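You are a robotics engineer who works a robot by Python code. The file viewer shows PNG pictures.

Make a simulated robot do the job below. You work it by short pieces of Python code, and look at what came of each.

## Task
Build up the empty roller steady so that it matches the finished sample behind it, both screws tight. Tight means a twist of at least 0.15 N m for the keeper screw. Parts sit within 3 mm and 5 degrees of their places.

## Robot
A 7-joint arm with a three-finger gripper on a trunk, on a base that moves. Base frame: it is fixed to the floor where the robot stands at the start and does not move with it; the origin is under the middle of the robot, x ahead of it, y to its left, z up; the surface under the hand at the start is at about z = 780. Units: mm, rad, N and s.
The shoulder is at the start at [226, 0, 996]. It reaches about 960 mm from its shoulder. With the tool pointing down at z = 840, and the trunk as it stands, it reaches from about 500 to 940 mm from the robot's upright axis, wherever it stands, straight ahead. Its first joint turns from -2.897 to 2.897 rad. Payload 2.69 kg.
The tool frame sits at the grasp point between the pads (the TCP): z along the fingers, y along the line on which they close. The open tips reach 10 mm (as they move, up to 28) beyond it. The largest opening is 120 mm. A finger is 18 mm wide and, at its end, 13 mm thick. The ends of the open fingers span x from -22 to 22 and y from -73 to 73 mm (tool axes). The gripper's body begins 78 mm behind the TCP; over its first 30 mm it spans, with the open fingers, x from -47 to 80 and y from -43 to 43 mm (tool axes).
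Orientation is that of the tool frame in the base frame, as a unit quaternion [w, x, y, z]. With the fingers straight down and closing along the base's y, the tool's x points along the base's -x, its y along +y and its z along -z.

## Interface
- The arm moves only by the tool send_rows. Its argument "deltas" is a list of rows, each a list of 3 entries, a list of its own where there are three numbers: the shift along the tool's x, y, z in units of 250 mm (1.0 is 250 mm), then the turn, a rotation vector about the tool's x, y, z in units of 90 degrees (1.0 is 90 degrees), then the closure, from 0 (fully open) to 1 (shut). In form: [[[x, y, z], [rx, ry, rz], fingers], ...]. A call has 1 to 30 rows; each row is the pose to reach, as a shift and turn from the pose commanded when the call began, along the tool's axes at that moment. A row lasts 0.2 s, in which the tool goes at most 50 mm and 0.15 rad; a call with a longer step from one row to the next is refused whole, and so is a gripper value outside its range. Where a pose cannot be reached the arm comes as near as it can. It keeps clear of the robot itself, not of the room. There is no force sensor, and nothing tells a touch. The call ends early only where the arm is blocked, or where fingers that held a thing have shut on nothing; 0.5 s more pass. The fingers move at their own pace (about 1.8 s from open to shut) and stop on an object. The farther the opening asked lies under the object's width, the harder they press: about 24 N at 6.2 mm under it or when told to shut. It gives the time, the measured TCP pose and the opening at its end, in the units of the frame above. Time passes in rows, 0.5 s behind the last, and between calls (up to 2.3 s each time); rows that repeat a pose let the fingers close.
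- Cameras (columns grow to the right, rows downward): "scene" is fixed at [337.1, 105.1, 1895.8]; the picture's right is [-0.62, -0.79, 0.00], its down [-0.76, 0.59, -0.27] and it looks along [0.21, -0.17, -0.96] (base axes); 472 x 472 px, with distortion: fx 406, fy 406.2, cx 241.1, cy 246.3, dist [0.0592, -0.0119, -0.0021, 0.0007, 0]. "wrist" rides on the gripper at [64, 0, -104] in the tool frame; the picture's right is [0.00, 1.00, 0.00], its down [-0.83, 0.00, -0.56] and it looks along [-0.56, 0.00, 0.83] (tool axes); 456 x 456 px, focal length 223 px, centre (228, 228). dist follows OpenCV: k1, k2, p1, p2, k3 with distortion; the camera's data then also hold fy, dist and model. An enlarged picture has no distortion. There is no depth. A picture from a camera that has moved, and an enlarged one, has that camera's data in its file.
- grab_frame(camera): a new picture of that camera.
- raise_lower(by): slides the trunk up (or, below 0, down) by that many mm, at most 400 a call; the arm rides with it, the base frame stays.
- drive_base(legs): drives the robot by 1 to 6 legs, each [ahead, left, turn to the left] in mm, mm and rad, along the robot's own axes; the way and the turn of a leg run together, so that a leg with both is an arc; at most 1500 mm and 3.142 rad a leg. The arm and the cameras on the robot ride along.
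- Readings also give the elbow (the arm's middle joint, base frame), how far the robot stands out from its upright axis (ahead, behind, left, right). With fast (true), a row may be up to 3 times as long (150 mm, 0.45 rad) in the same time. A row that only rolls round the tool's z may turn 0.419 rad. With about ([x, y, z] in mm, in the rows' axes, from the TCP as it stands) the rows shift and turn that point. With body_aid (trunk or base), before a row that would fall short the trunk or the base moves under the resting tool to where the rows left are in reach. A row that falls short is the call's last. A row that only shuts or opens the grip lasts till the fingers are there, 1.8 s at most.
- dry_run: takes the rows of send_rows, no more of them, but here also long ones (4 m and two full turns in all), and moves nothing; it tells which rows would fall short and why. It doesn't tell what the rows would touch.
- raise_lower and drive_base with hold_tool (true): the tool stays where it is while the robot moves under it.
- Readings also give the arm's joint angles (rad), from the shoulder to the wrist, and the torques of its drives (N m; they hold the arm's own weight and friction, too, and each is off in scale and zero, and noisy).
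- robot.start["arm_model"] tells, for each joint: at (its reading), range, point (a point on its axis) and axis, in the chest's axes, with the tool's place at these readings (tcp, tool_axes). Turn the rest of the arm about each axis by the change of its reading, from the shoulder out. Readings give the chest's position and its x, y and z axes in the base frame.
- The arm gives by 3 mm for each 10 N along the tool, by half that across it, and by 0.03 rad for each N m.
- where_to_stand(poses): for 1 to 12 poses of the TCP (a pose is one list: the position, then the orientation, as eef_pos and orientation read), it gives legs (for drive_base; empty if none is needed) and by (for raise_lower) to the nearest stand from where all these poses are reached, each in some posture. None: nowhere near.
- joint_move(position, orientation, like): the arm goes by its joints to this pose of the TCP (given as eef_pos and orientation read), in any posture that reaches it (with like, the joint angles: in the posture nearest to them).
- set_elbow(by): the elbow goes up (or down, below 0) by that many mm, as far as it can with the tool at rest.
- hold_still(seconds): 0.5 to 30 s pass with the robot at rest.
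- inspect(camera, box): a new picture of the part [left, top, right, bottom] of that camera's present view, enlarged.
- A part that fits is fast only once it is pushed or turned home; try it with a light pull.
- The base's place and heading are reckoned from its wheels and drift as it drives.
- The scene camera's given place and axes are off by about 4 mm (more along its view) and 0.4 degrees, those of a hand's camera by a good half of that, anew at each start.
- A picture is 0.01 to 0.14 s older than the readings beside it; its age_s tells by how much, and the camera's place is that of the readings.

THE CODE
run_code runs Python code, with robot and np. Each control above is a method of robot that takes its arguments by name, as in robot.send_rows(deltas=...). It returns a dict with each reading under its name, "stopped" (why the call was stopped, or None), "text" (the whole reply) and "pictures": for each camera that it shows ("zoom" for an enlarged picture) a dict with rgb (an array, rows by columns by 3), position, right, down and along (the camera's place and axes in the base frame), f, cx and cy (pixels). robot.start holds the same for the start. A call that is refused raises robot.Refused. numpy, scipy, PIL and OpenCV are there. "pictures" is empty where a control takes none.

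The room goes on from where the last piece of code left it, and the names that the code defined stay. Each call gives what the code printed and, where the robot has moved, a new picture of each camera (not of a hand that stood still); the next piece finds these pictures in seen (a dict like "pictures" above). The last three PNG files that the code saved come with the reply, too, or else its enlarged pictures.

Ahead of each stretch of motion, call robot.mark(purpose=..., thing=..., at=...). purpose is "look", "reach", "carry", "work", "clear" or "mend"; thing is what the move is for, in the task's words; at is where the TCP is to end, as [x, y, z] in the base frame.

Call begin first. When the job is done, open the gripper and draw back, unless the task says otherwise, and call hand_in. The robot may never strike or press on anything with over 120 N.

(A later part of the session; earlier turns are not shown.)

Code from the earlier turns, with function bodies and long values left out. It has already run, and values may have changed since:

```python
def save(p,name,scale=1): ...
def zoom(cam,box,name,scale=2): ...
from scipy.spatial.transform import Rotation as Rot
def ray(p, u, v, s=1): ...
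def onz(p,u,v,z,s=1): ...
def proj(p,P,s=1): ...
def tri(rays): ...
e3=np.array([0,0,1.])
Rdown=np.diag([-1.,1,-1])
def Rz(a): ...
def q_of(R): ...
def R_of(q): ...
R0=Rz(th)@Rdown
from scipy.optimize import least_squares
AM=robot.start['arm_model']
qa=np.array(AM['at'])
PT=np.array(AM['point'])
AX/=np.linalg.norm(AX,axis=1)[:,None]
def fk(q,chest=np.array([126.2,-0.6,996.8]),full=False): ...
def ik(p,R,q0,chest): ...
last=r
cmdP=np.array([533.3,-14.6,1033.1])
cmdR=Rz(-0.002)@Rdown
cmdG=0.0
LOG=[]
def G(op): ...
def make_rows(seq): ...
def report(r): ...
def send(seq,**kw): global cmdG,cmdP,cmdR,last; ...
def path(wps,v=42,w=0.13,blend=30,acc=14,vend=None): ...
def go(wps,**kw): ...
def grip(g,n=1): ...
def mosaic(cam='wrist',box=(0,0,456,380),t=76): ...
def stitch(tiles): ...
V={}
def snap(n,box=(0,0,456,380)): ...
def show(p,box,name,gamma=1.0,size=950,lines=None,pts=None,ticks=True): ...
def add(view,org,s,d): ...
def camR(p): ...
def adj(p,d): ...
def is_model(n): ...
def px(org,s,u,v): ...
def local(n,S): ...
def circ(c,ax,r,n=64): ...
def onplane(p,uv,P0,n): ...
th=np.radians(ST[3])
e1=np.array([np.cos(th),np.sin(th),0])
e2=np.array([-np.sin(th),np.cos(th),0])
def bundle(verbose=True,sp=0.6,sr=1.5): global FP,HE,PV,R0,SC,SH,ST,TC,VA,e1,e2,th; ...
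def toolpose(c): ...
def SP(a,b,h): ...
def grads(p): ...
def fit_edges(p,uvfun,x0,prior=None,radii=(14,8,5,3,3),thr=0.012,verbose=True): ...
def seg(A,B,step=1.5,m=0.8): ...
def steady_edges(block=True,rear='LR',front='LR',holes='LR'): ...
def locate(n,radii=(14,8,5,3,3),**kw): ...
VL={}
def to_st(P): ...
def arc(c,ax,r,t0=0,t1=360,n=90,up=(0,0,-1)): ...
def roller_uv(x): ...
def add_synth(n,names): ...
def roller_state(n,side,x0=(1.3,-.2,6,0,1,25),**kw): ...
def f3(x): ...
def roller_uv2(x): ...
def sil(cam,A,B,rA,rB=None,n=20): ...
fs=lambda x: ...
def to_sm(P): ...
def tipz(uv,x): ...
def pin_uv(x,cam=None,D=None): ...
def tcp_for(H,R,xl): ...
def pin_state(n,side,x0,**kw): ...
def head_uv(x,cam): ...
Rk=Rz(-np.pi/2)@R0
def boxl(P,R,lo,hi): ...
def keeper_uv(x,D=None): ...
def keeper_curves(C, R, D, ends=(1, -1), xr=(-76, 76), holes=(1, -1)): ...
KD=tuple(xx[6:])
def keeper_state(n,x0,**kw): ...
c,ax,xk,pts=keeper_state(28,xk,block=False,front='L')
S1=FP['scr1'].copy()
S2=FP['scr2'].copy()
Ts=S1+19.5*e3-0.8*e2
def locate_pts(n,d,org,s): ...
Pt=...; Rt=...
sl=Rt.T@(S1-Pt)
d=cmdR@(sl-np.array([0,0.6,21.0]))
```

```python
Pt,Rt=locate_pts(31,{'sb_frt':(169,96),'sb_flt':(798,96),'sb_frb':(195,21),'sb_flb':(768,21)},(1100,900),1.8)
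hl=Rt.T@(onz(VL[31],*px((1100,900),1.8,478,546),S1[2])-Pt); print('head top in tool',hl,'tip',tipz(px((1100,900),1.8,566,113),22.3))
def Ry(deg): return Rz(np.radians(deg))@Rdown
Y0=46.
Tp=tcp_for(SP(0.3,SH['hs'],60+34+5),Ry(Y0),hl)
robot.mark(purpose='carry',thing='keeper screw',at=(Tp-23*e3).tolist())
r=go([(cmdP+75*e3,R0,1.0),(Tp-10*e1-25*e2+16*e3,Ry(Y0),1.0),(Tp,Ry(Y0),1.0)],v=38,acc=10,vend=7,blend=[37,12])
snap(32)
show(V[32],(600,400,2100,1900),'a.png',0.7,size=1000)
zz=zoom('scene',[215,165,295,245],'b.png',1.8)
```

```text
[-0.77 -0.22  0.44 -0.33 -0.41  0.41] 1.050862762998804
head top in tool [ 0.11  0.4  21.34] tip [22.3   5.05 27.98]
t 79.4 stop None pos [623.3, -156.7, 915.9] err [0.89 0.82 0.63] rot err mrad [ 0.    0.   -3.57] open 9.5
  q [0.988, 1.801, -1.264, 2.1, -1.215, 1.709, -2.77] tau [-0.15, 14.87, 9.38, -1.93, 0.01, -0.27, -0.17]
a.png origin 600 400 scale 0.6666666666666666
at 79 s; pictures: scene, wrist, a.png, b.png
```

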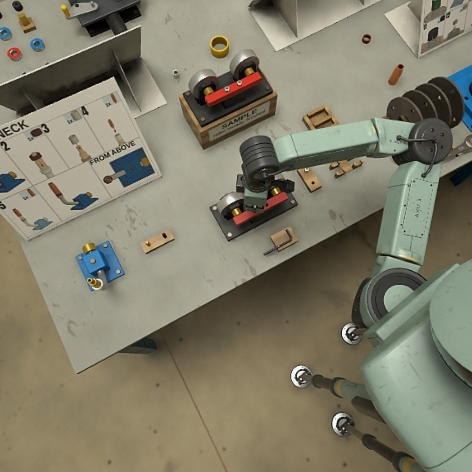

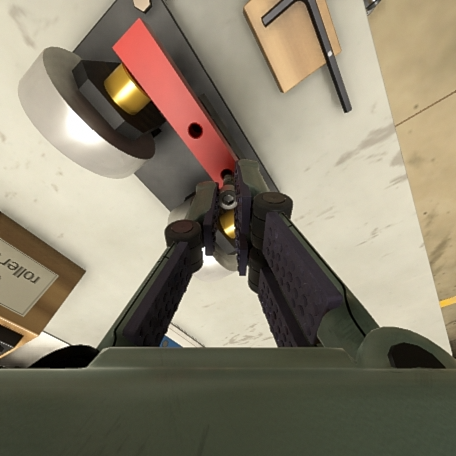

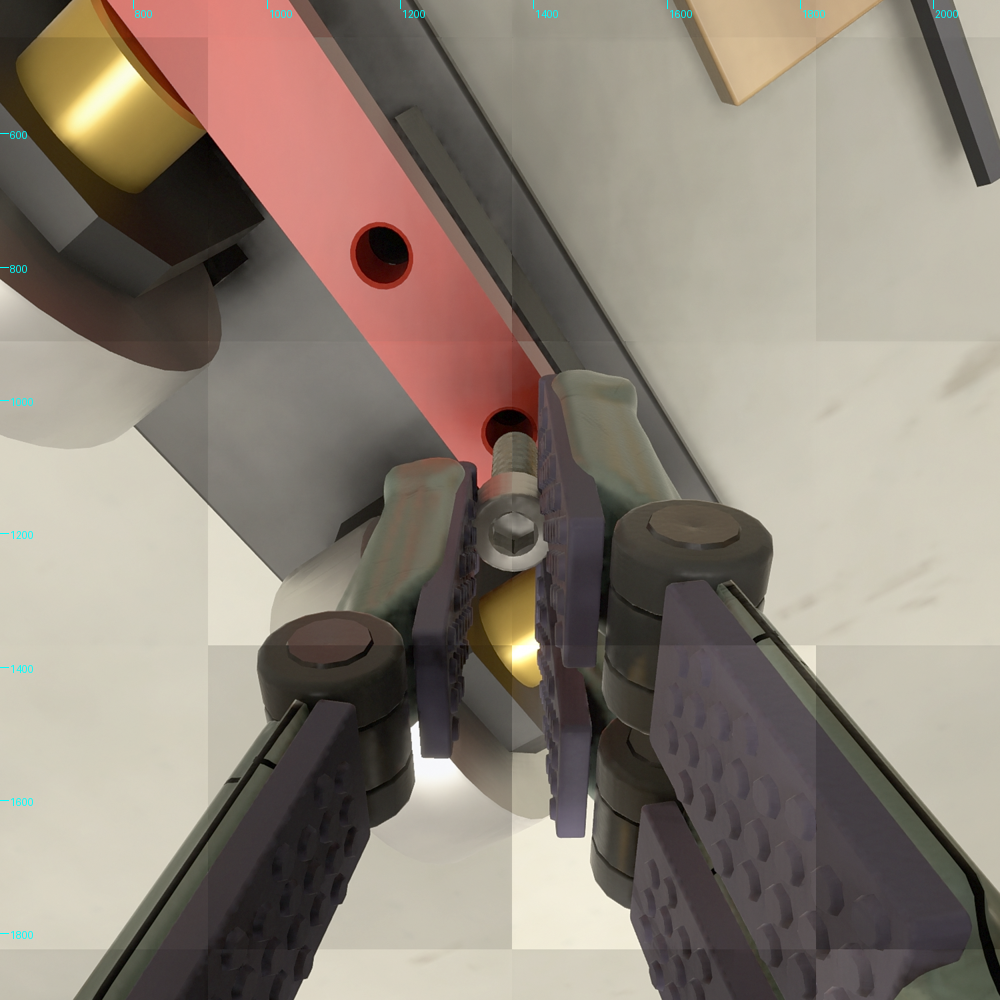

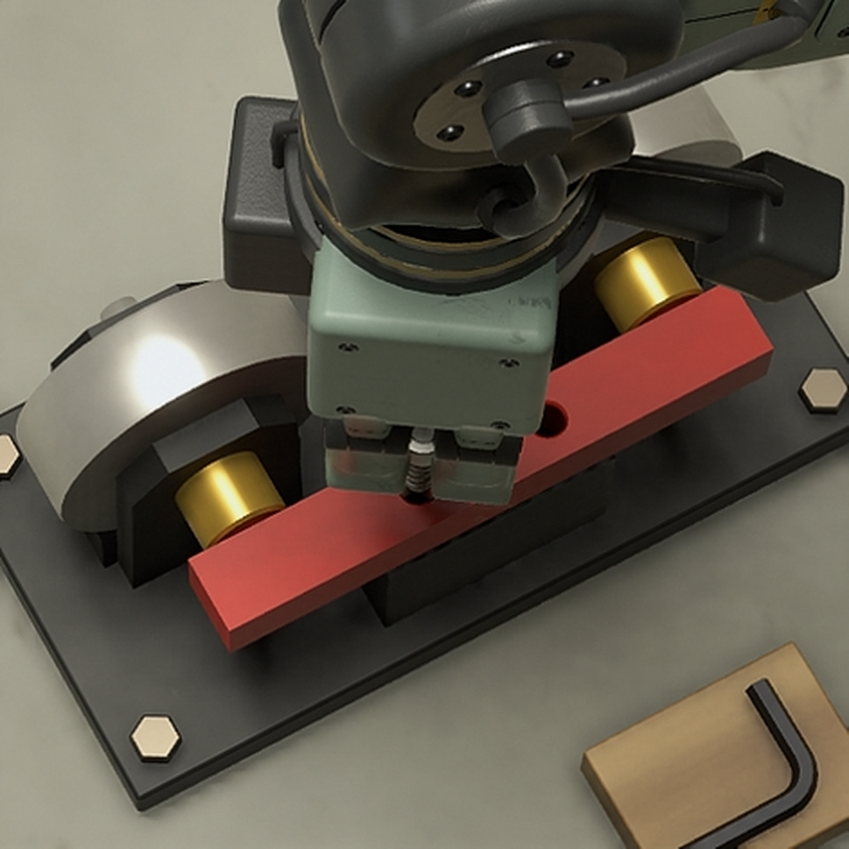

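```python
KX=np.array([0.3,0,0.])  # keeper a, b, yaw/100
def keeper_world(kx): return SP(kx[0],kx[1],SH['bh']+18.1),Rz(kx[2]/100)@Rk
def locate2(n,front='LR',radii=(14,8,5,3,3),verbose=True):
    E=[e@Rz(th).T+ST[:3] for e in steady_edges(block=False,rear='',front=front)]
    def uv(x):
        cs=E+keeper_curves(*keeper_world(x[6:]),KD); sp=np.cumsum([len(e) for e in cs])[:-1]
        return np.split(proj(adj(V[n],HE+x[:6]),np.concatenate(cs)),sp)
    x,pts=fit_edges(V[n],uv,np.r_[np.zeros(6),KX],prior=lambda x:np.r_[x[:6]/np.r_[[1.]*3,[2.]*3],(x[6:]-KX)/0.3],radii=radii,verbose=verbose)
    VL[n]=adj(V[n],HE+x[:6]); P,R=toolpose(VL[n]); print('tool',to_st(P),'minus cmd',P-V[n]['cmdP'],'rot vs cmd mrad',1000*Rot.from_matrix(R@V[n]['cmdR'].T).as_rotvec(),'keeper',x[6:])
    return P,R,x[6:],pts
Pt,Rt,kx,pts=locate2(32,'R')
hole=SP(kx[0]-SH['hs']*kx[2]/100,SH['hs']+kx[1],59.9); print('hole in tool',Rt.T@(hole-Pt))
def screw_lines(P,R,h,ax=(0,0,1),L=34):
    ax=np.array(ax,float); c=lambda z,r:circ(P+R@(h+ax*z),R@ax,r)
    return [c(0,3.7),c(0.8,6.5),c(8,6.5),c(L-1,4)]
show(VL[32],(1230,970,1510,1280),'a.png',0.7,size=930,lines=screw_lines(Pt,Rt,np.array([0.1,1.0,21.3]))+[circ(hole,e3,5.35)])
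czz=adj(zz,SC); show(czz,(190,210,280,300),'b.png',0.7,size=900,lines=screw_lines(Pt,Rt,np.array([0.1,1.0,21.3]))+[circ(hole,e3,5.35)])
```

```text
edges 524 found 412 inliers 366 rms 0.52 x [  3.05  -4.22   0.66  -8.29 -21.06 -12.58   0.65  -0.15  -0.09] sd [0.22 0.17 0.15 0.89 1.19 1.09 0.09 0.06 0.13]
tool [ -0.22  19.63 121.38] minus cmd [-0.78  0.84  1.04] rot vs cmd mrad [ -6.89 -24.74  -6.64] keeper [ 0.65 -0.15 -0.09]
hole in tool [ 0.84  0.25 61.49]
a.png origin 1230 970 scale 3.0
b.png origin 190 210 scale 10.0
at 79 s; pictures: a.png, b.png
```

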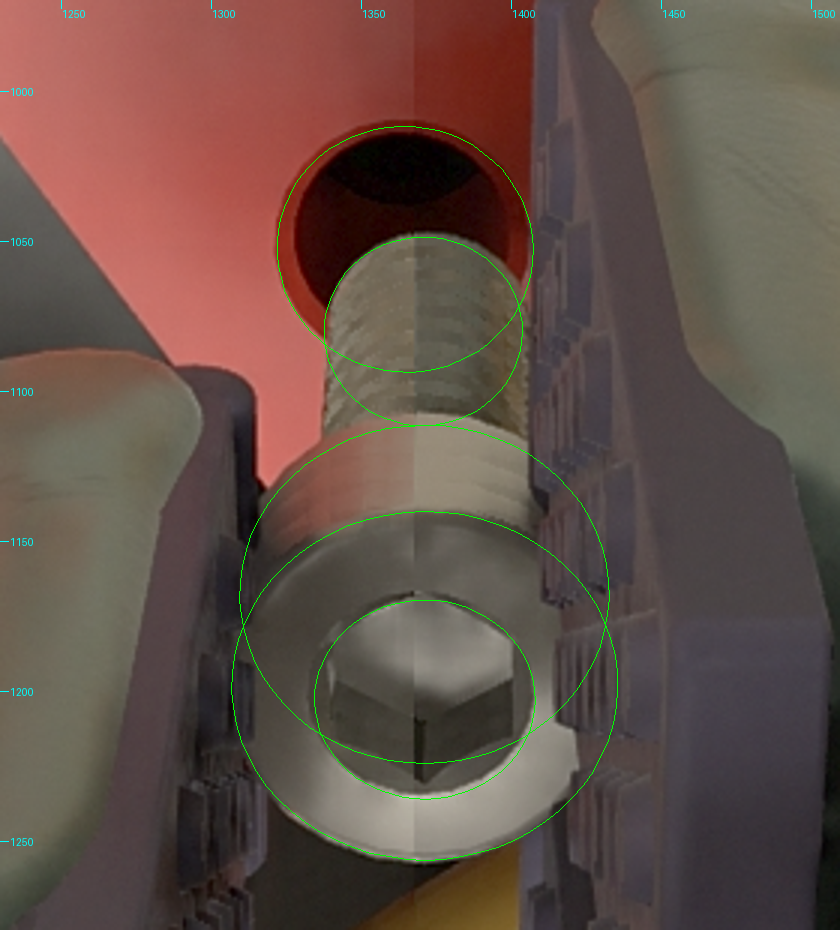

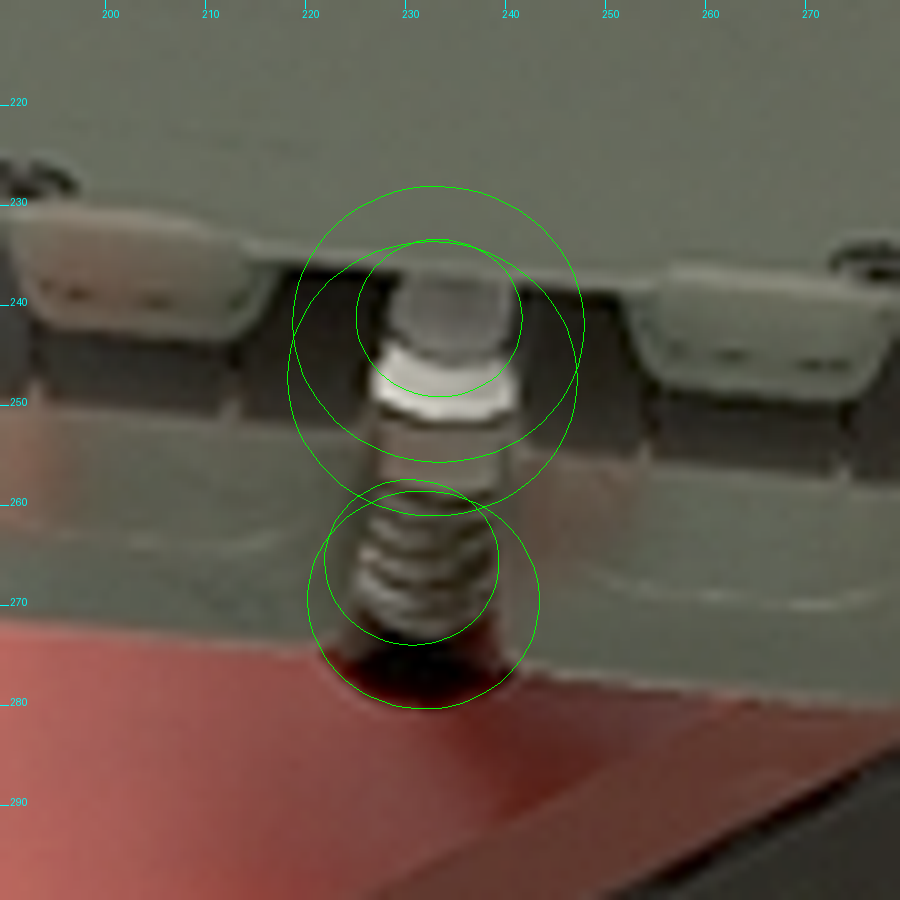

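```python
def locate2(n,front='LR',verbose=True,x0=None):
    E=[e@Rz(th).T+ST[:3] for e in steady_edges(block=False,rear='',front=front)]
    def uv(x):
        cs=E+keeper_curves(*keeper_world(x[6:]),KD); sp=np.cumsum([len(e) for e in cs])[:-1]
        return np.split(proj(adj(V[n],HE+x[:6]),np.concatenate(cs)),sp)
    x=np.r_[np.zeros(6),KX]
    x,pts=fit_edges(V[n],uv,x,prior=lambda x:np.r_[x[:6]/np.r_[[.3]*3,[.15]*3],(x[6:]-KX)/0.02],radii=(28,20,14,10),verbose=False)
    x,pts=fit_edges(V[n],uv,x,prior=lambda x:np.r_[x[:6]/np.r_[[1.]*3,[1.5]*3],(x[6:]-KX)/0.3],radii=(7,5,3,3),verbose=verbose)
    VL[n]=adj(V[n],HE+x[:6]); P,R=toolpose(VL[n]); print('tool',to_st(P),'minus cmd',P-V[n]['cmdP'],'rot vs cmd mrad',1000*Rot.from_matrix(R@V[n]['cmdR'].T).as_rotvec(),'keeper',x[6:])
    return P,R,x[6:],pts
Pt,Rt,kx,pts=locate2(32,'R')
hole=SP(kx[0]-SH['hs']*kx[2]/100,SH['hs']+kx[1],59.9); print('hole in tool',Rt.T@(hole-Pt))
show(V[32],(300,0,1700,1400),'a.png',0.7,size=1000,pts=pts)
```

```text
edges 524 found 440 inliers 394 rms 0.6 x [  3.94  -3.54   0.71  -5.26 -25.6  -12.39   0.61   0.05  -0.31] sd [0.17 0.17 0.15 0.96 1.1  1.19 0.09 0.05 0.14]
tool [ -0.35  20.07 121.55] minus cmd [-0.83  1.3   1.21] rot vs cmd mrad [-11.62 -25.29  -9.31] keeper [ 0.61  0.05 -0.31]
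hole in tool [ 0.77  0.23 61.66]
a.png origin 300 0 scale 0.7142857142857143
at 79 s; pictures: a.png
```

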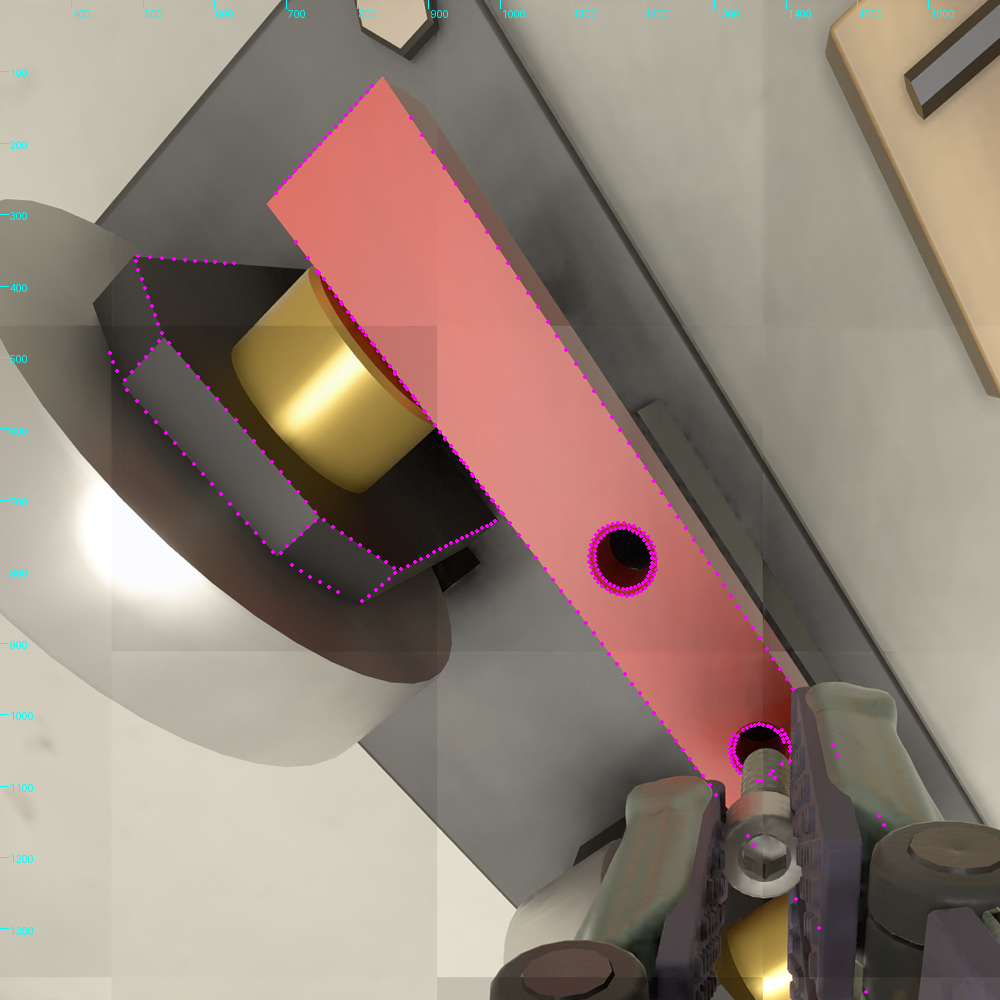

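```python
E=[e@Rz(th).T+ST[:3] for e in steady_edges(block=True,rear='',front='R')]
cn=adj(V[32],HE)
show(cn,(300,0,1700,1400),'a.png',0.7,size=1120,lines=E+keeper_curves(*keeper_world(KX),KD))
print(1000*Rot.from_matrix(toolpose(cn)[1]@cmdR.T).as_rotvec(),toolpose(cn)[0]-cmdP,KD)
```

```text
a.png origin 300 0 scale 0.8
[ 4.16 -1.37 -5.4 ] [1.22 2.13 3.38] (np.float64(80.1758700063243), np.float64(11.028168793879164), np.float64(4.557788589391219), np.float64(5.346484838928109))
at 79 s; pictures: a.png
```

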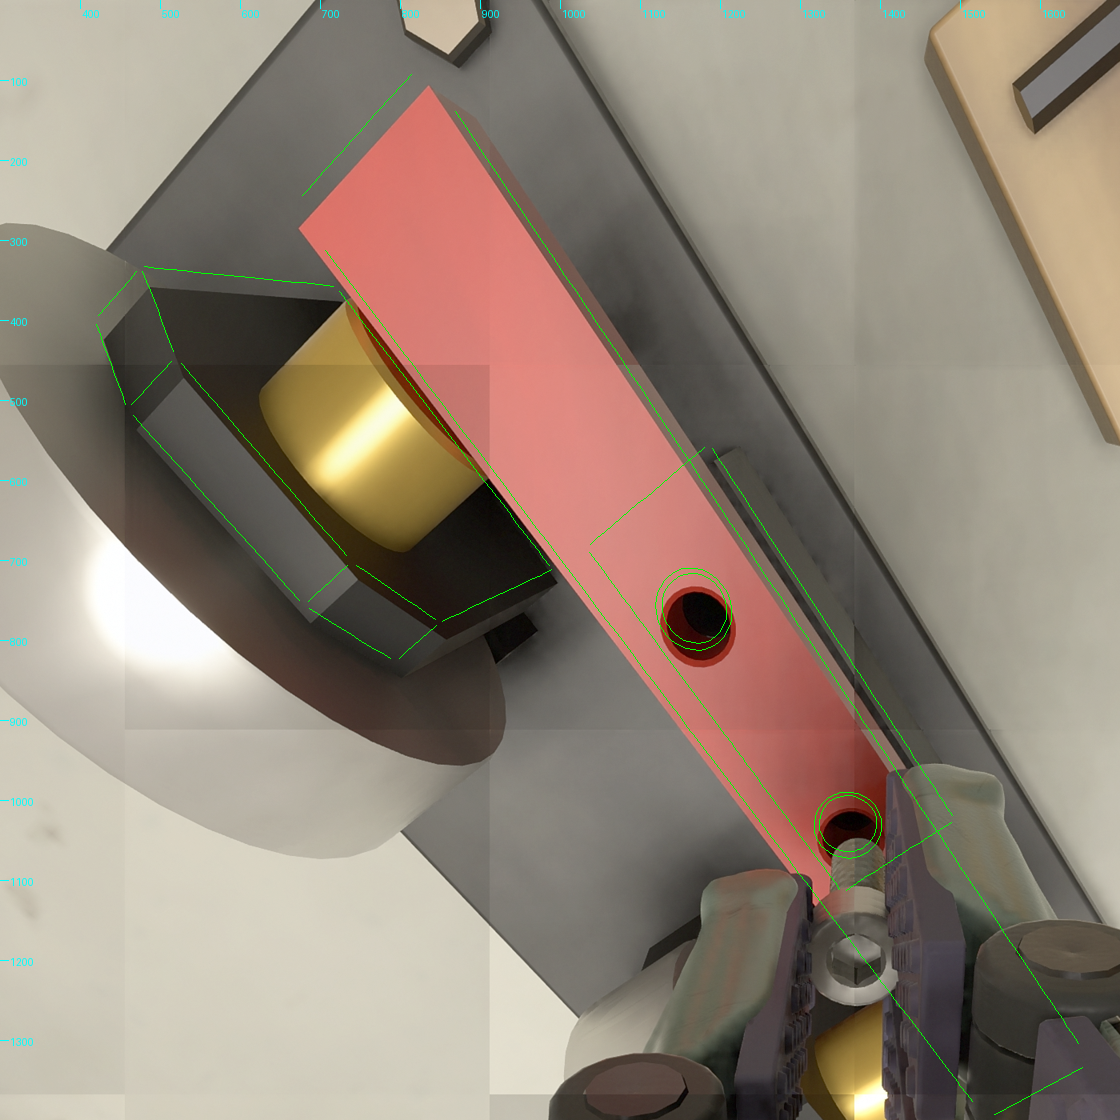

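```python
def cam_at(p,P,R):
    q=dict(p); q['position']=P+R@TC['position']; q['right'],q['down'],q['along']=(R@camR(TC)).T; return q
def plate_edges():
    return []
def locate2(n,front='LR',verbose=True,dz=0.7):
    p=V[n]; E=[e@Rz(th).T+ST[:3] for e in steady_edges(block=False,rear='',front=front)]
    pose=lambda x:(p['cmdP']+x[:3],Rot.from_rotvec(x[3:6]/1000).as_matrix()@p['cmdR'])
    def uv(x):
        cs=E+keeper_curves(*keeper_world(x[6:]),KD); sp=np.cumsum([len(e) for e in cs])[:-1]
        return np.split(proj(cam_at(p,*pose(x)),np.concatenate(cs)),sp)
    x=np.r_[-0.3,-0.3,dz,np.zeros(3),KX]
    x,pts=fit_edges(p,uv,x,prior=lambda x:np.r_[x[:6]/np.r_[[1]*3,[.3]*3],(x[6:]-KX)/0.02],radii=(20,14,10),verbose=False)
    x,pts=fit_edges(p,uv,x,prior=lambda x:np.r_[x[:6]/np.r_[[2.]*3,[2]*3],(x[6:]-KX)/0.3],radii=(7,5,3,3),verbose=verbose)
    P,R=pose(x); VL[n]=cam_at(p,P,R); print('tool',to_st(P),'minus cmd',x[:3],'rot vs cmd mrad',x[3:6],'keeper',x[6:])
    return P,R,x[6:],pts
Pt,Rt,kx,pts=locate2(32,'R')
hole=SP(kx[0]-SH['hs']*kx[2]/100,SH['hs']+kx[1],59.9); print('hole in tool',Rt.T@(hole-Pt))
show(VL[32],(1230,970,1510,1280),'a.png',0.7,size=620,lines=screw_lines(Pt,Rt,np.array([0.25,0.9,21.3]))+[circ(hole,e3,5.35)])
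```

```text
edges 524 found 440 inliers 396 rms 0.6 x [ -0.88   1.27   1.24 -11.27 -25.49  -8.92   0.59   0.04  -0.3 ] sd [0.15 0.09 0.1  1.12 0.66 1.37 0.09 0.05 0.14]
tool [ -0.4   20.04 121.58] minus cmd [-0.88  1.27  1.24] rot vs cmd mrad [-11.27 -25.49  -8.92] keeper [ 0.59  0.04 -0.3 ]
hole in tool [ 0.76  0.22 61.69]
a.png origin 1230 970 scale 2.0
at 79 s; pictures: a.png
```

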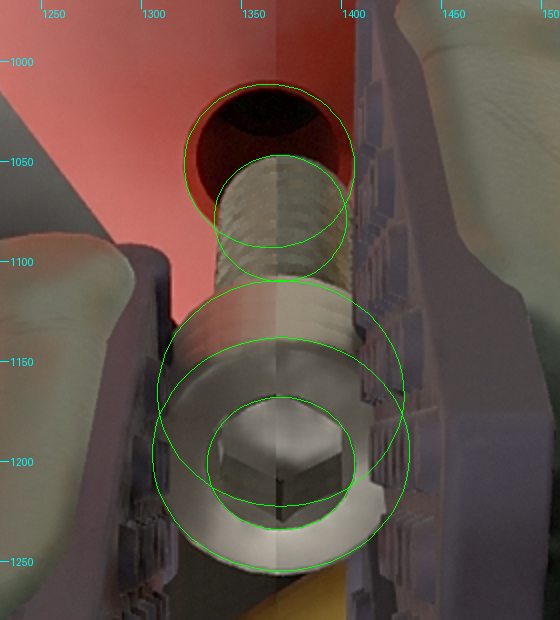

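```python
p=V[32]; pose=lambda x:(p['cmdP']+x[:3],Rot.from_rotvec(x[3:6]/1000).as_matrix()@p['cmdR'])
E=[e@Rz(th).T+ST[:3] for e in steady_edges(block=False,rear='',front='R')]
x1,p1=fit_edges(p,lambda x:[proj(cam_at(p,*pose(x)),e) for e in E],np.r_[-.3,-.3,.7,0,0,0],prior=lambda x:x/np.r_[2,2,2,.5,.5,.5],radii=(20,14,8,5,3,3))
K=keeper_curves(*keeper_world([0.45,0,0]),KD)
x2,p2=fit_edges(p,lambda x:[proj(cam_at(p,*pose(x)),e) for e in K],np.r_[-.3,-.3,.7,0,0,0],prior=lambda x:x/np.r_[2,2,2,.5,.5,.5],radii=(20,14,8,5,3,3))
show(cam_at(p,*pose(x1)),(380,50,1480,1150),'a.png',0.7,size=1100,lines=E+K)
```

```text
edges 168 found 162 inliers 144 rms 0.58 x [ -0.32   1.42   0.48 -14.94 -23.66 -11.7 ] sd [0.2  0.09 0.22 1.37 0.82 1.36]
edges 356 found 284 inliers 269 rms 0.35 x [ 0.29  0.25  2.34  4.77  0.03 -4.26] sd [0.05 0.14 0.13 1.99 0.5  0.52]
a.png origin 380 50 scale 1.0
at 79 s; pictures: a.png
```

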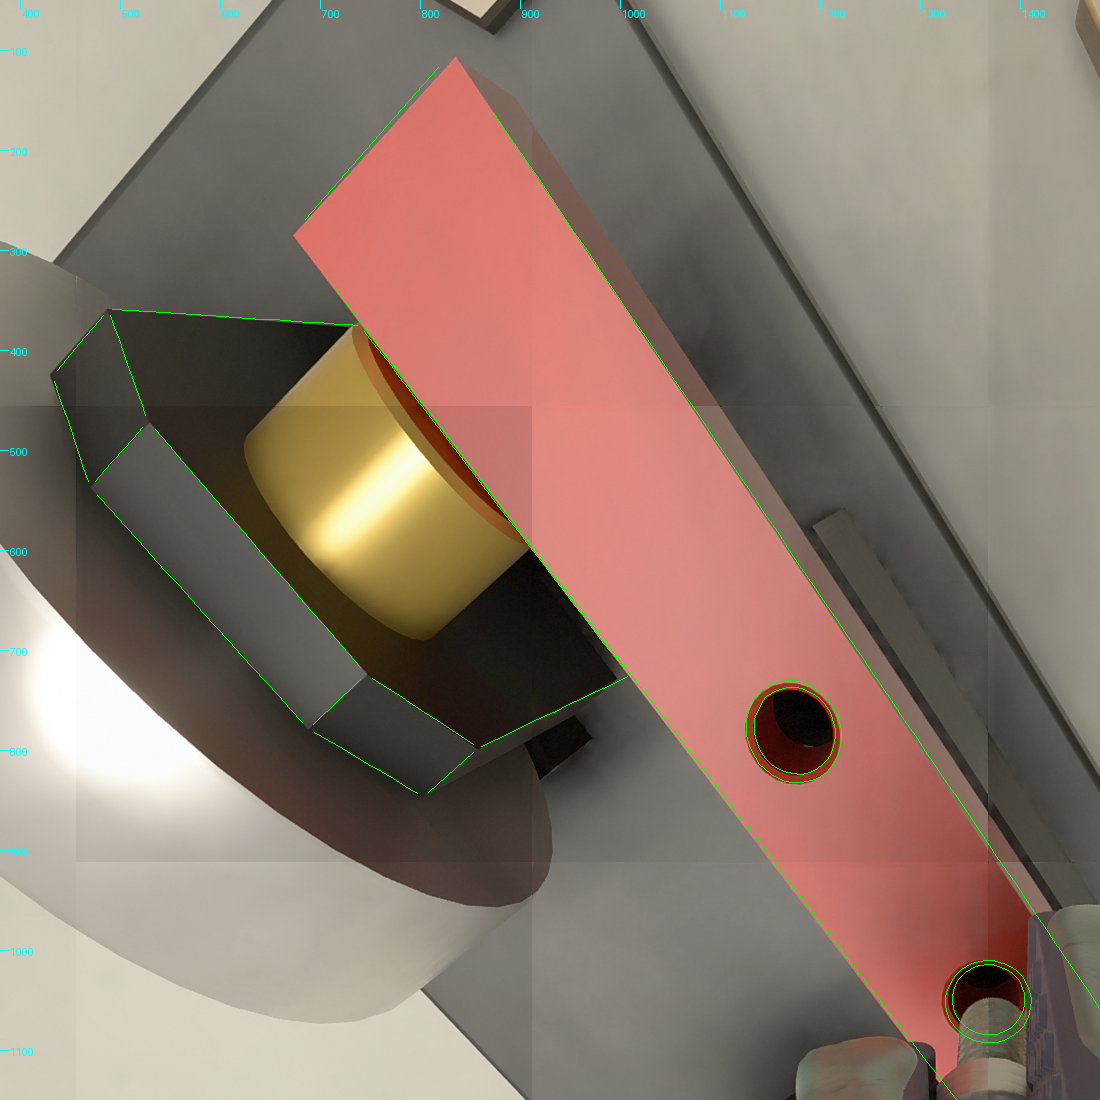

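```python
def cheek_tops(front):
    E=[]; l=lambda n:local(n,SH)
    for s in front:
        for k in (1,2):
            E+=[seg(l(f'{s}_c_{k}_t_i'),l(f'{s}_c_{k}_t_o'))]+[seg(l(f'{s}_c_{k}_t_{o}'),l(f'{s}_c_{k}_s_{o}')) for o in 'io']
        for o in 'io':
            for h in 'ts': E.append(seg(l(f'{s}_c_1_{h}_{o}'),l(f'{s}_c_2_{h}_{o}')))
    return [e@Rz(th).T+ST[:3] for e in E]
def locate2(n,front='LR',verbose=True,dz=1.2):
    p=V[n]; E=cheek_tops(front)
    pose=lambda x:(p['cmdP']+x[:3],Rot.from_rotvec(x[3:6]/1000).as_matrix()@p['cmdR'])
    def uv(x):
        cs=E+keeper_curves(*keeper_world(x[6:]),KD); sp=np.cumsum([len(e) for e in cs])[:-1]
        return np.split(proj(cam_at(p,*pose(x)),np.concatenate(cs)),sp)
    x=np.r_[0,0,dz,np.zeros(3),KX]
    x,pts=fit_edges(p,uv,x,prior=lambda x:np.r_[x[:6]/np.r_[[1]*3,[.3]*3],(x[6:]-KX)/0.02],radii=(20,14,10),verbose=False)
    x,pts=fit_edges(p,uv,x,prior=lambda x:np.r_[x[:6]/np.r_[[2.]*3,[2]*3],(x[6:]-KX)/0.3],radii=(7,5,3,3),verbose=verbose)
    P,R=pose(x); VL[n]=cam_at(p,P,R); print('tool',to_st(P),'minus cmd',x[:3],'rot vs cmd mrad',x[3:6],'keeper',x[6:])
    return P,R,x[6:],pts
Pt,Rt,kx,pts=locate2(32,'R')
hole=SP(kx[0]-SH['hs']*kx[2]/100,SH['hs']+kx[1],59.9); print('hole in tool',Rt.T@(hole-Pt))
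show(VL[32],(1230,970,1510,1280),'a.png',0.7,size=620,lines=screw_lines(Pt,Rt,np.array([0.25,0.9,21.3]))+[circ(hole,e3,5.35)])
```

```text
edges 450 found 373 inliers 358 rms 0.37 x [ 0.27  0.24  2.25  2.89 -1.46 -4.33  0.53 -0.13  0.03] sd [0.21 0.13 0.11 1.58 2.64 1.25 0.08 0.05 0.12]
tool [  0.92  19.21 122.59] minus cmd [0.27 0.24 2.25] rot vs cmd mrad [ 2.89 -1.46 -4.33] keeper [ 0.53 -0.13  0.03]
hole in tool [ 0.64  0.11 62.69]
a.png origin 1230 970 scale 2.0
at 79 s; pictures: a.png
```

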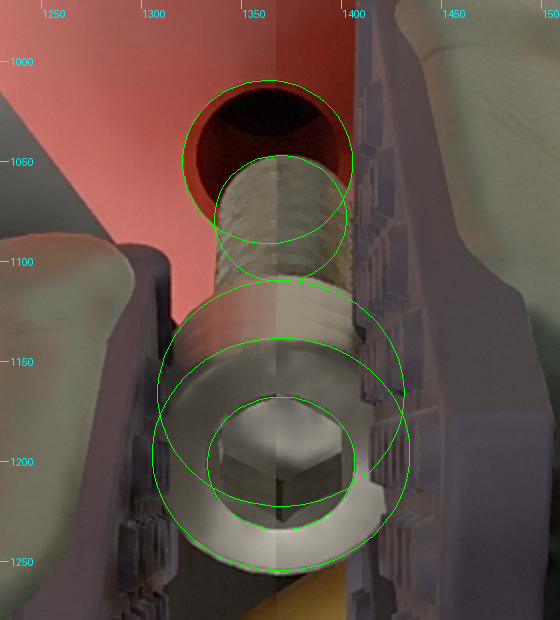

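```python
KX=np.array([0.5,-0.05,0.]); hl=np.array([0.25,0.9,21.3])
def head_in_tool(n,z=None,x0=(0.25,0.9,21.3),verbose=True):
    # ring of the socket's chamfer, and the far rim of the head
    def uv(x):
        return [proj(TC,circ(x[:3],[0,0,1],3.72,50)),proj(TC,arc(x[:3]+[0,0,0.5],[0,0,1],6.42,-35,35,n=14,up=(-1,0,0)))]
    x,pts=fit_edges(V[n],uv,x0,prior=lambda x:np.r_[(x[2]-(x0[2] if z is None else z))/0.02],radii=(12,8,5,3),verbose=verbose); return x,pts
dl=Rt.T@(hole-Pt)-hl; d=cmdR@np.r_[dl[:2],0]-0.2*e1
P=cmdP.copy(); h0=to_st(Pt)[2]
r=send([(P+d-3*e3,cmdR,1.),(P+d-7.5*e3,cmdR,1.),(P+d-12.5*e3,cmdR,1.)])
snap(33); Pt,Rt,kx,pts=locate2(33,'R'); hx,_=head_in_tool(33)
if to_st(Pt)[2]<h0-11.3 and np.linalg.norm(hx-hl)<0.5:
    r=go([(P+d-27.0*e3,cmdR,1.)],v=5,acc=5,vend=2)
    snap(34); Pt,Rt,kx,pts=locate2(34,'R'); hx,_=head_in_tool(34)
    show(VL[34],(1130,870,1610,1380),'a.png',0.7,size=800,lines=screw_lines(Pt,Rt,hl)[:3])
```

```text
t 80.4 stop None pos [621.7, -157.3, 904.0] err [-0.81  1.01  1.23] rot err mrad [ 2.62 -1.06 -3.57] open 9.5
  q [0.993, 1.784, -1.286, 2.117, -1.239, 1.693, -2.766] tau [-0.53, 14.38, 9.27, -2.17, 0.11, -0.14, -0.24]
edges 450 found 373 inliers 348 rms 0.45 x [-0.35  0.05  1.89  3.27 -3.82 -4.88  0.55 -0.1  -0.02] sd [0.17 0.1  0.12 1.56 2.35 1.2  0.07 0.04 0.11]
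tool [  0.56  18.15 109.72] minus cmd [-0.35  0.05  1.89] rot vs cmd mrad [ 3.27 -3.82 -4.88] keeper [ 0.55 -0.1  -0.02]
edges 65 found 64 inliers 53 rms 0.64 x [ 0.19  0.82 21.3 ] sd [0.04 0.03 0.02]
t 81.6 stop None pos [623.3, -158.2, 888.7] err [0.79 0.11 0.43] rot err mrad [ 3.12 -7.36 -6.19] open 9.5
  q [0.993, 1.766, -1.314, 2.133, -1.271, 1.672, -2.761] tau [0.06, 14.49, 8.64, -0.32, 0.94, 0.44, -0.16]
edges 450 found 361 inliers 334 rms 0.42 x [ 0.44  0.68  1.75  5.09 -5.54 -4.89  0.55 -0.1  -0.03] sd [0.13 0.06 0.09 1.09 1.98 1.1  0.07 0.04 0.1 ]
tool [ 1.24 18.9  95.09] minus cmd [0.44 0.68 1.75] rot vs cmd mrad [ 5.09 -5.54 -4.89] keeper [ 0.55 -0.1  -0.03]
edges 65 found 65 inliers 52 rms 0.54 x [ 0.5   0.88 21.3 ] sd [0.03 0.03 0.02]
a.png origin 1130 870 scale 1.5686274509803921
at 82 s; pictures: scene, wrist, a.png
```

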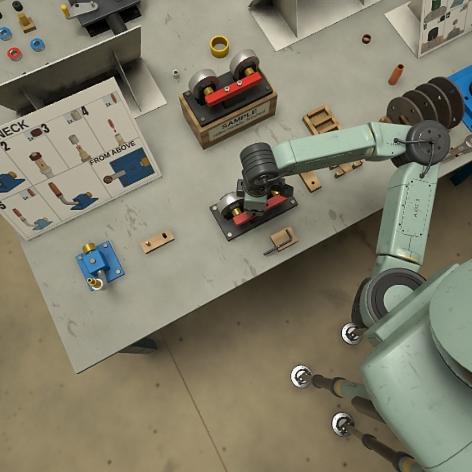

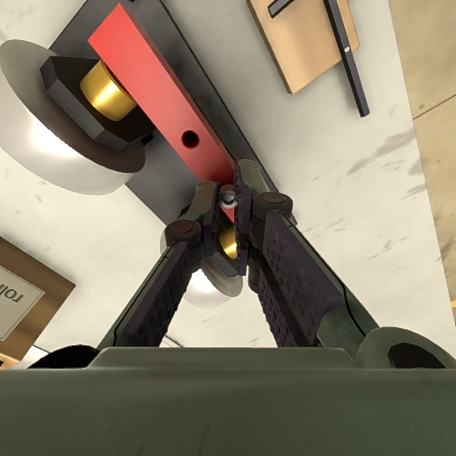

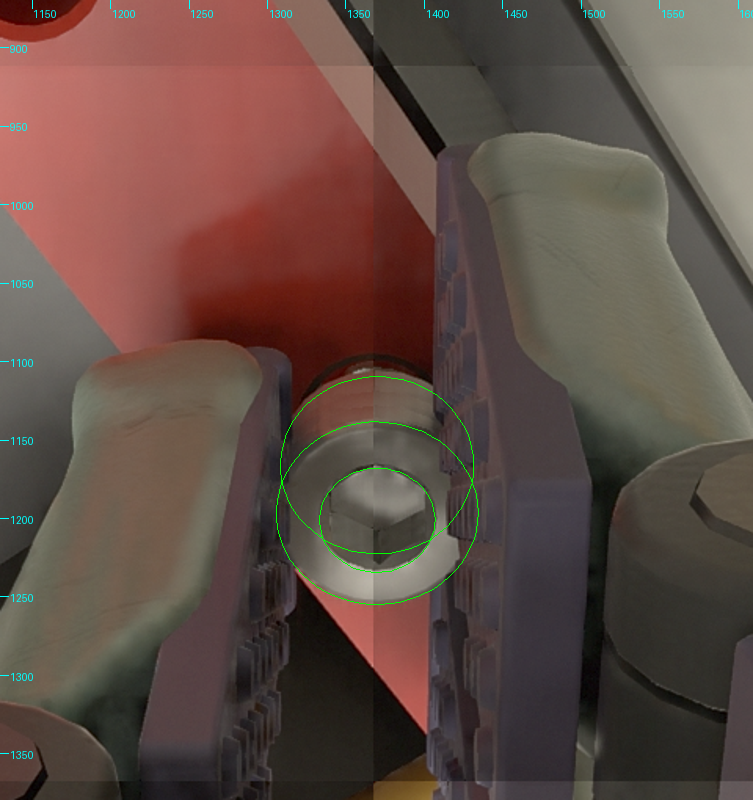

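```python
def frames(q):
    R=np.eye(3);t=np.zeros(3);out=[]
    for i in range(7):
        pt=R@PT[i]+t; ax=R@AX[i]
        Ri=Rot.from_rotvec(AX[i]*(q[i]-qa[i])).as_matrix(); ti=PT[i]-Ri@PT[i]; t=R@ti+t; R=R@Ri
        out.append((pt/1000,ax,R.copy(),t/1000))
    return out,(R@np.array(AM['tcp'])+t)/1000
def greg(q):
    F,_=frames(q); Y=np.zeros((7,28))
    for i in range(7):
        for j in range(i,7):
            w=np.cross(e3,F[i][1])  # tau = ax.(r x z) m g
            Y[i,4*j]=w@(F[j][2]@PT[j]/1000+F[j][3]-F[i][0]); Y[i,4*j+1:4*j+4]=0.1*w@F[j][2]
    return np.c_[Y*9.81,np.eye(7)]
free=[l for l in LOG if l['r']['time'] in (4.2,6.6,8.5,18.6,22.4,29.8,33.2,34.3,41.4,44.4,48.1,49.1,55.4,63.0,64.0,70.7,74.6,75.4,79.4,80.4)]
Yg=np.concatenate([greg(l['r']['joint angles']) for l in free]); tg=np.concatenate([l['r']['joint torques'] for l in free])
SG=np.array([.28,.28,.2,.2,.08,.08,.03]); Wt=np.tile(1/SG,len(free))
GP=np.linalg.solve((Yg*Wt[:,None]).T@(Yg*Wt[:,None])+0.3*np.eye(35),(Yg*Wt[:,None]).T@(tg*Wt))
print(len(free),(Yg@GP-tg).reshape(-1,7).std(0),GP[-7:])
def wrench(r,zc=24):
    q=r['joint angles']; dt=np.array(r['joint torques'])-greg(q)@GP; F,tcp=frames(q); pc=tcp-zc/1000*e3
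    J=np.array([np.r_[np.cross(a,pc-pt),a[2]] for pt,a,_,_ in F])
    w=np.linalg.lstsq(J/SG[:,None],dt/SG,rcond=None)[0]
    return np.r_[Rz(th).T@w[:3],-w[3]]   # force by the hand (a,b,up), clockwise twist by the hand
for l in LOG[-14:]: print(l['r']['time'],wrench(l['r']))
```

```text
20 [0.25 0.28 0.14 0.19 0.06 0.07 0.03] [-0.35  1.06  0.39  0.79 -0.69  0.56 -0.19]
58.4 [ 3.25  0.62 -0.73  0.02]
63.0 [ 0.04  0.22 -0.21  0.02]
64.0 [ 0.2   0.23 -0.47  0.04]
64.8 [-0.53 -0.04  0.51 -0.03]
68.9 [-0.2   0.3   4.34 -0.  ]
69.6 [0.07 0.32 4.49 0.02]
70.1 [0.49 0.5  1.2  0.01]
70.7 [-0.28 -0.16  0.65 -0.06]
74.6 [-0.35 -0.06  0.14 -0.01]
75.4 [0.   0.17 0.4  0.02]
76.2 [-0.23 -0.09  0.13 -0.  ]
79.4 [0.13 0.11 0.18 0.01]
80.4 [-0.04 -0.15  0.02 -0.05]
81.6 [-3.99 -1.78 -0.45  0.02]
at 82 s; pictures: none, as the robot has not moved
```

```python
robot.mark(purpose='work',thing='keeper screw',at=(cmdP-6*e3).tolist())
r=send([(cmdP+0.65*e1+0.3*e2-1.5*e3,cmdR,1.)]); print(wrench(r))
snap(35); Pt,Rt,kx,pts=locate2(35,'R'); hx,_=head_in_tool(35)
```

```text
t 82.0 stop None pos [623.3, -158.2, 888.9] err [ 0.1  -0.07  2.13] rot err mrad [ 3.12 -7.36 -6.19] open 9.5
  q [0.993, 1.765, -1.316, 2.133, -1.272, 1.674, -2.761] tau [-0.87, 13.97, 6.99, -1.02, 0.26, -0.06, -0.15]
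[-0.8  -0.26 -6.13  0.03]
edges 450 found 356 inliers 329 rms 0.43 x [-0.31  0.54  3.39  4.45 -8.54 -5.24  0.53 -0.08 -0.02] sd [0.13 0.07 0.1  1.25 2.01 1.13 0.07 0.04 0.11]
tool [ 1.17 18.94 95.23] minus cmd [-0.31  0.54  3.39] rot vs cmd mrad [ 4.45 -8.54 -5.24] keeper [ 0.53 -0.08 -0.02]
edges 65 found 57 inliers 52 rms 0.49 x [ 0.68  0.91 21.3 ] sd [0.03 0.03 0.02]
at 82 s; pictures: scene, wrist, 1118_zoom.png, 1119_zoom.png, 1120_zoom.png
```

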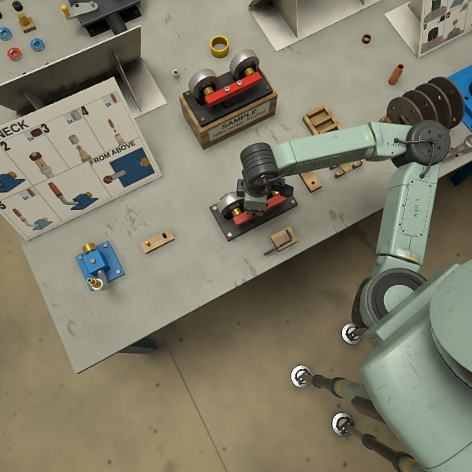

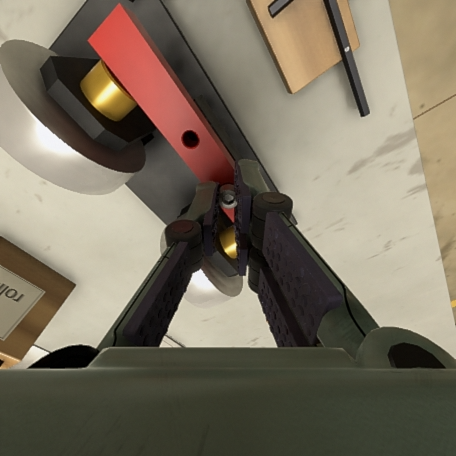

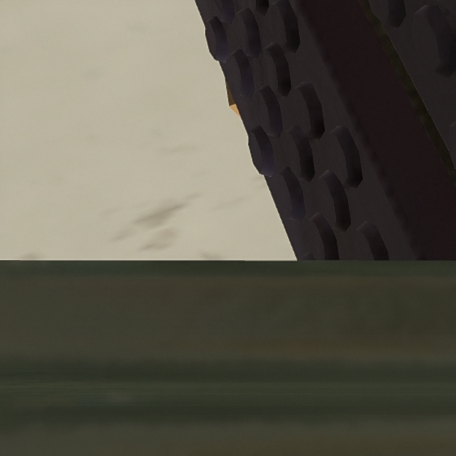

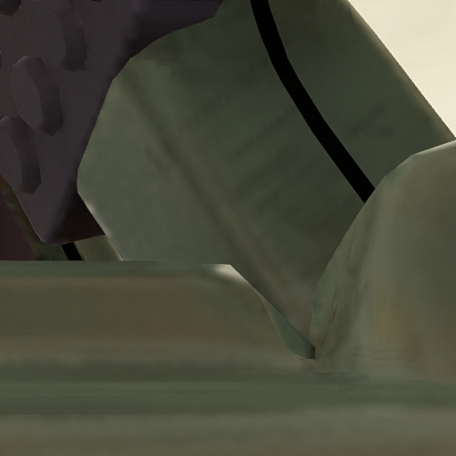

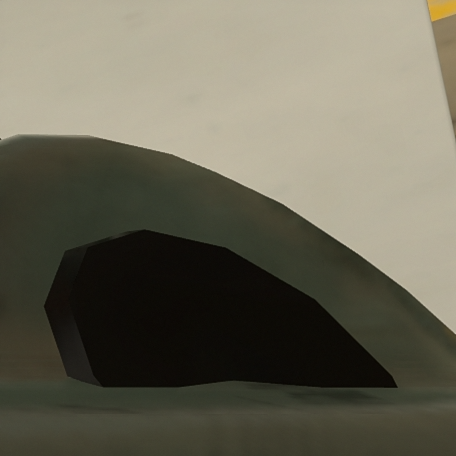

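```python
YAW=Y0; ECC=np.array([0,1.0,0])
def axis_pt(): return cmdP+cmdR@ECC
def turn(deg,dz=0,g=None,shift=(0,0,0),w=0.41,acc=0.15,wend=None):
    """deg>0: clockwise seen from above, about the screw's axis"""
    global cmdP,cmdR,cmdG,last,YAW
    g=cmdG if g is None else g; A=abs(np.radians(deg)); n=1; a2=wend or acc
    while True:
        st=np.array([min(w,acc*(k+1),a2*(n-k)) for k in range(n)])
        if st.sum()>=A: break
        n+=1
    fr=np.cumsum(st)/st.sum(); C=axis_pt(); rows=[]
    for f in fr:
        R=Ry(YAW-f*deg); P=C+f*(dz*e3+np.array(shift))-R@ECC
        rows.append([[float(x) for x in cmdR.T@(P-cmdP)/250],[0.,0.,float(f*deg/90)],float(g)])
    r=robot.send_rows(deltas=rows); last=r; cmdP,cmdR,cmdG=P,R,g; YAW-=deg
    LOG.append(dict(P=cmdP.copy(),R=cmdR.copy(),g=cmdG,r={k:v for k,v in r.items() if k!='pictures'})); report(r); print('  wrench',wrench(r),'yaw',YAW)
    if r['stopped']: print(r['text'])
    return r
try:
    r=turn(145.6,dz=-0.4,w=0.3)
except robot.Refused as e: print('refused',e)
snap(36); Pt,Rt,kx,pts=locate2(36,'L'); hx,_=head_in_tool(36)
show(VL[36],(1130,870,1610,1380),'a.png',0.7,size=700,lines=screw_lines(Pt,Rt,hl)[:1])
```

```text
t 84.5 stop None pos [621.1, -156.8, 889.4] err [-0.39  0.46  3.03] rot err mrad [ 4.93 -8.93 -0.96] open 9.5
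  q [1.019, 1.869, -1.361, 2.138, -1.213, 1.573, -0.255] tau [0.32, 12.73, 6.47, -1.07, 0.12, 0.37, -0.16]
  wrench [-1.03 -1.96 -7.28  0.02] yaw -99.6
edges 450 found 342 inliers 305 rms 0.49 x [-0.81 -0.67  3.91  1.01 -6.54  1.17  0.49 -0.01 -0.05] sd [0.09 0.06 0.06 1.09 2.44 0.93 0.06 0.04 0.1 ]
tool [-0.94 18.23 95.35] minus cmd [-0.81 -0.67  3.91] rot vs cmd mrad [ 1.01 -6.54  1.17] keeper [ 0.49 -0.01 -0.05]
edges 65 found 64 inliers 56 rms 0.63 x [ 0.99  0.96 21.3 ] sd [0.04 0.03 0.02]
a.png origin 1130 870 scale 1.3725490196078431
at 84 s; pictures: scene, wrist, a.png
```

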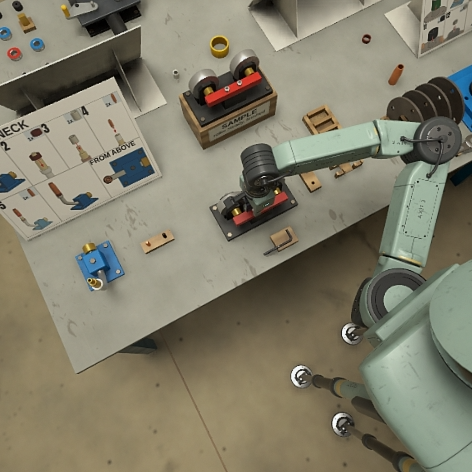

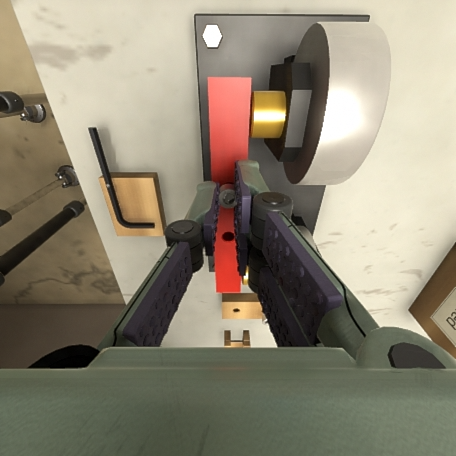

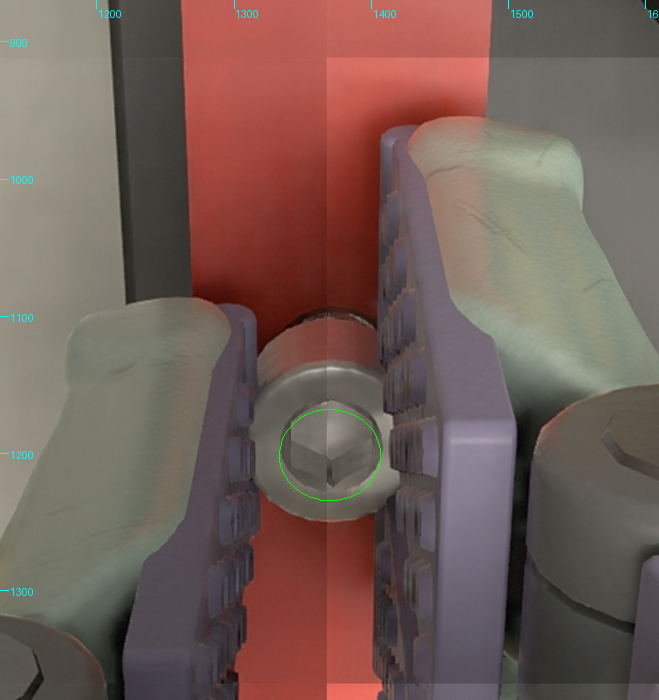

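```python
r=turn(176,dz=-0.2,shift=0.1*e1+0.25*e2)
def screw_height(n,side,Pt,Rt,h0,front=None):
    # head top on the tapped hole's axis
    A=lambda x:SP(x[0],side*SH['hs']+x[1],x[2]); up=-(VL[n]['position']-A([0,0,h0])); up[2]=0
    uv=lambda x:[proj(VL[n],circ(A(x),e3,3.72,50)),proj(VL[n],arc(A(x)-0.5*e3,e3,6.42,-35,35,n=14,up=up))]
    x,pts=fit_edges(V[n],uv,[0,0,h0],prior=lambda x:x[:2]/0.1,radii=(12,8,5,3),verbose=False); print('screw top',x,'in tool',Rt.T@(A(x)-Pt)); return x
snap(37); Pt,Rt,kx,pts=locate2(37,'R'); hx,_=head_in_tool(37); sx=screw_height(37,1,Pt,Rt,73.5)
for n in(34,35,36): screw_height(n,1,*toolpose(VL[n]),73.8)
show(VL[37],(1130,870,1610,1380),'a.png',0.7,size=700,lines=screw_lines(Pt,Rt,hl)[:1])
```

```text
t 86.8 stop None pos [622.8, -156.8, 888.7] err [-0.81  0.5   2.53] rot err mrad [-0.14 -2.82  2.98] open 9.5
  q [1.023, 1.927, -1.398, 2.128, -1.18, 1.522, 2.789] tau [-0.33, 13.17, 6.7, -1.23, 0.15, -0.19, -0.17]
  wrench [-0.43  0.05 -7.2   0.01] yaw -275.6
edges 450 found 308 inliers 269 rms 0.49 x [-0.66  0.55  3.71  4.55 -0.72  6.1   0.52 -0.02  0.06] sd [0.17 0.06 0.08 1.08 2.27 1.81 0.1  0.07 0.18]
tool [ 1.1  19.77 94.95] minus cmd [-0.66  0.55  3.71] rot vs cmd mrad [ 4.55 -0.72  6.1 ] keeper [ 0.52 -0.02  0.06]
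edges 65 found 59 inliers 54 rms 0.48 x [ 1.14  0.93 21.3 ] sd [0.03 0.03 0.02]
screw top [ 0.3  -0.88 74.65] in tool [ 1.62  0.93 20.29]
screw top [ 1.41  1.65 70.25] in tool [-1.4   0.9  24.84]
screw top [ 1.52  1.88 69.71] in tool [-1.62  0.93 25.53]
screw top [ 0.15 -0.01 73.71] in tool [ 0.77  0.96 21.64]
a.png origin 1130 870 scale 1.3725490196078431
at 87 s; pictures: scene, wrist, a.png
```

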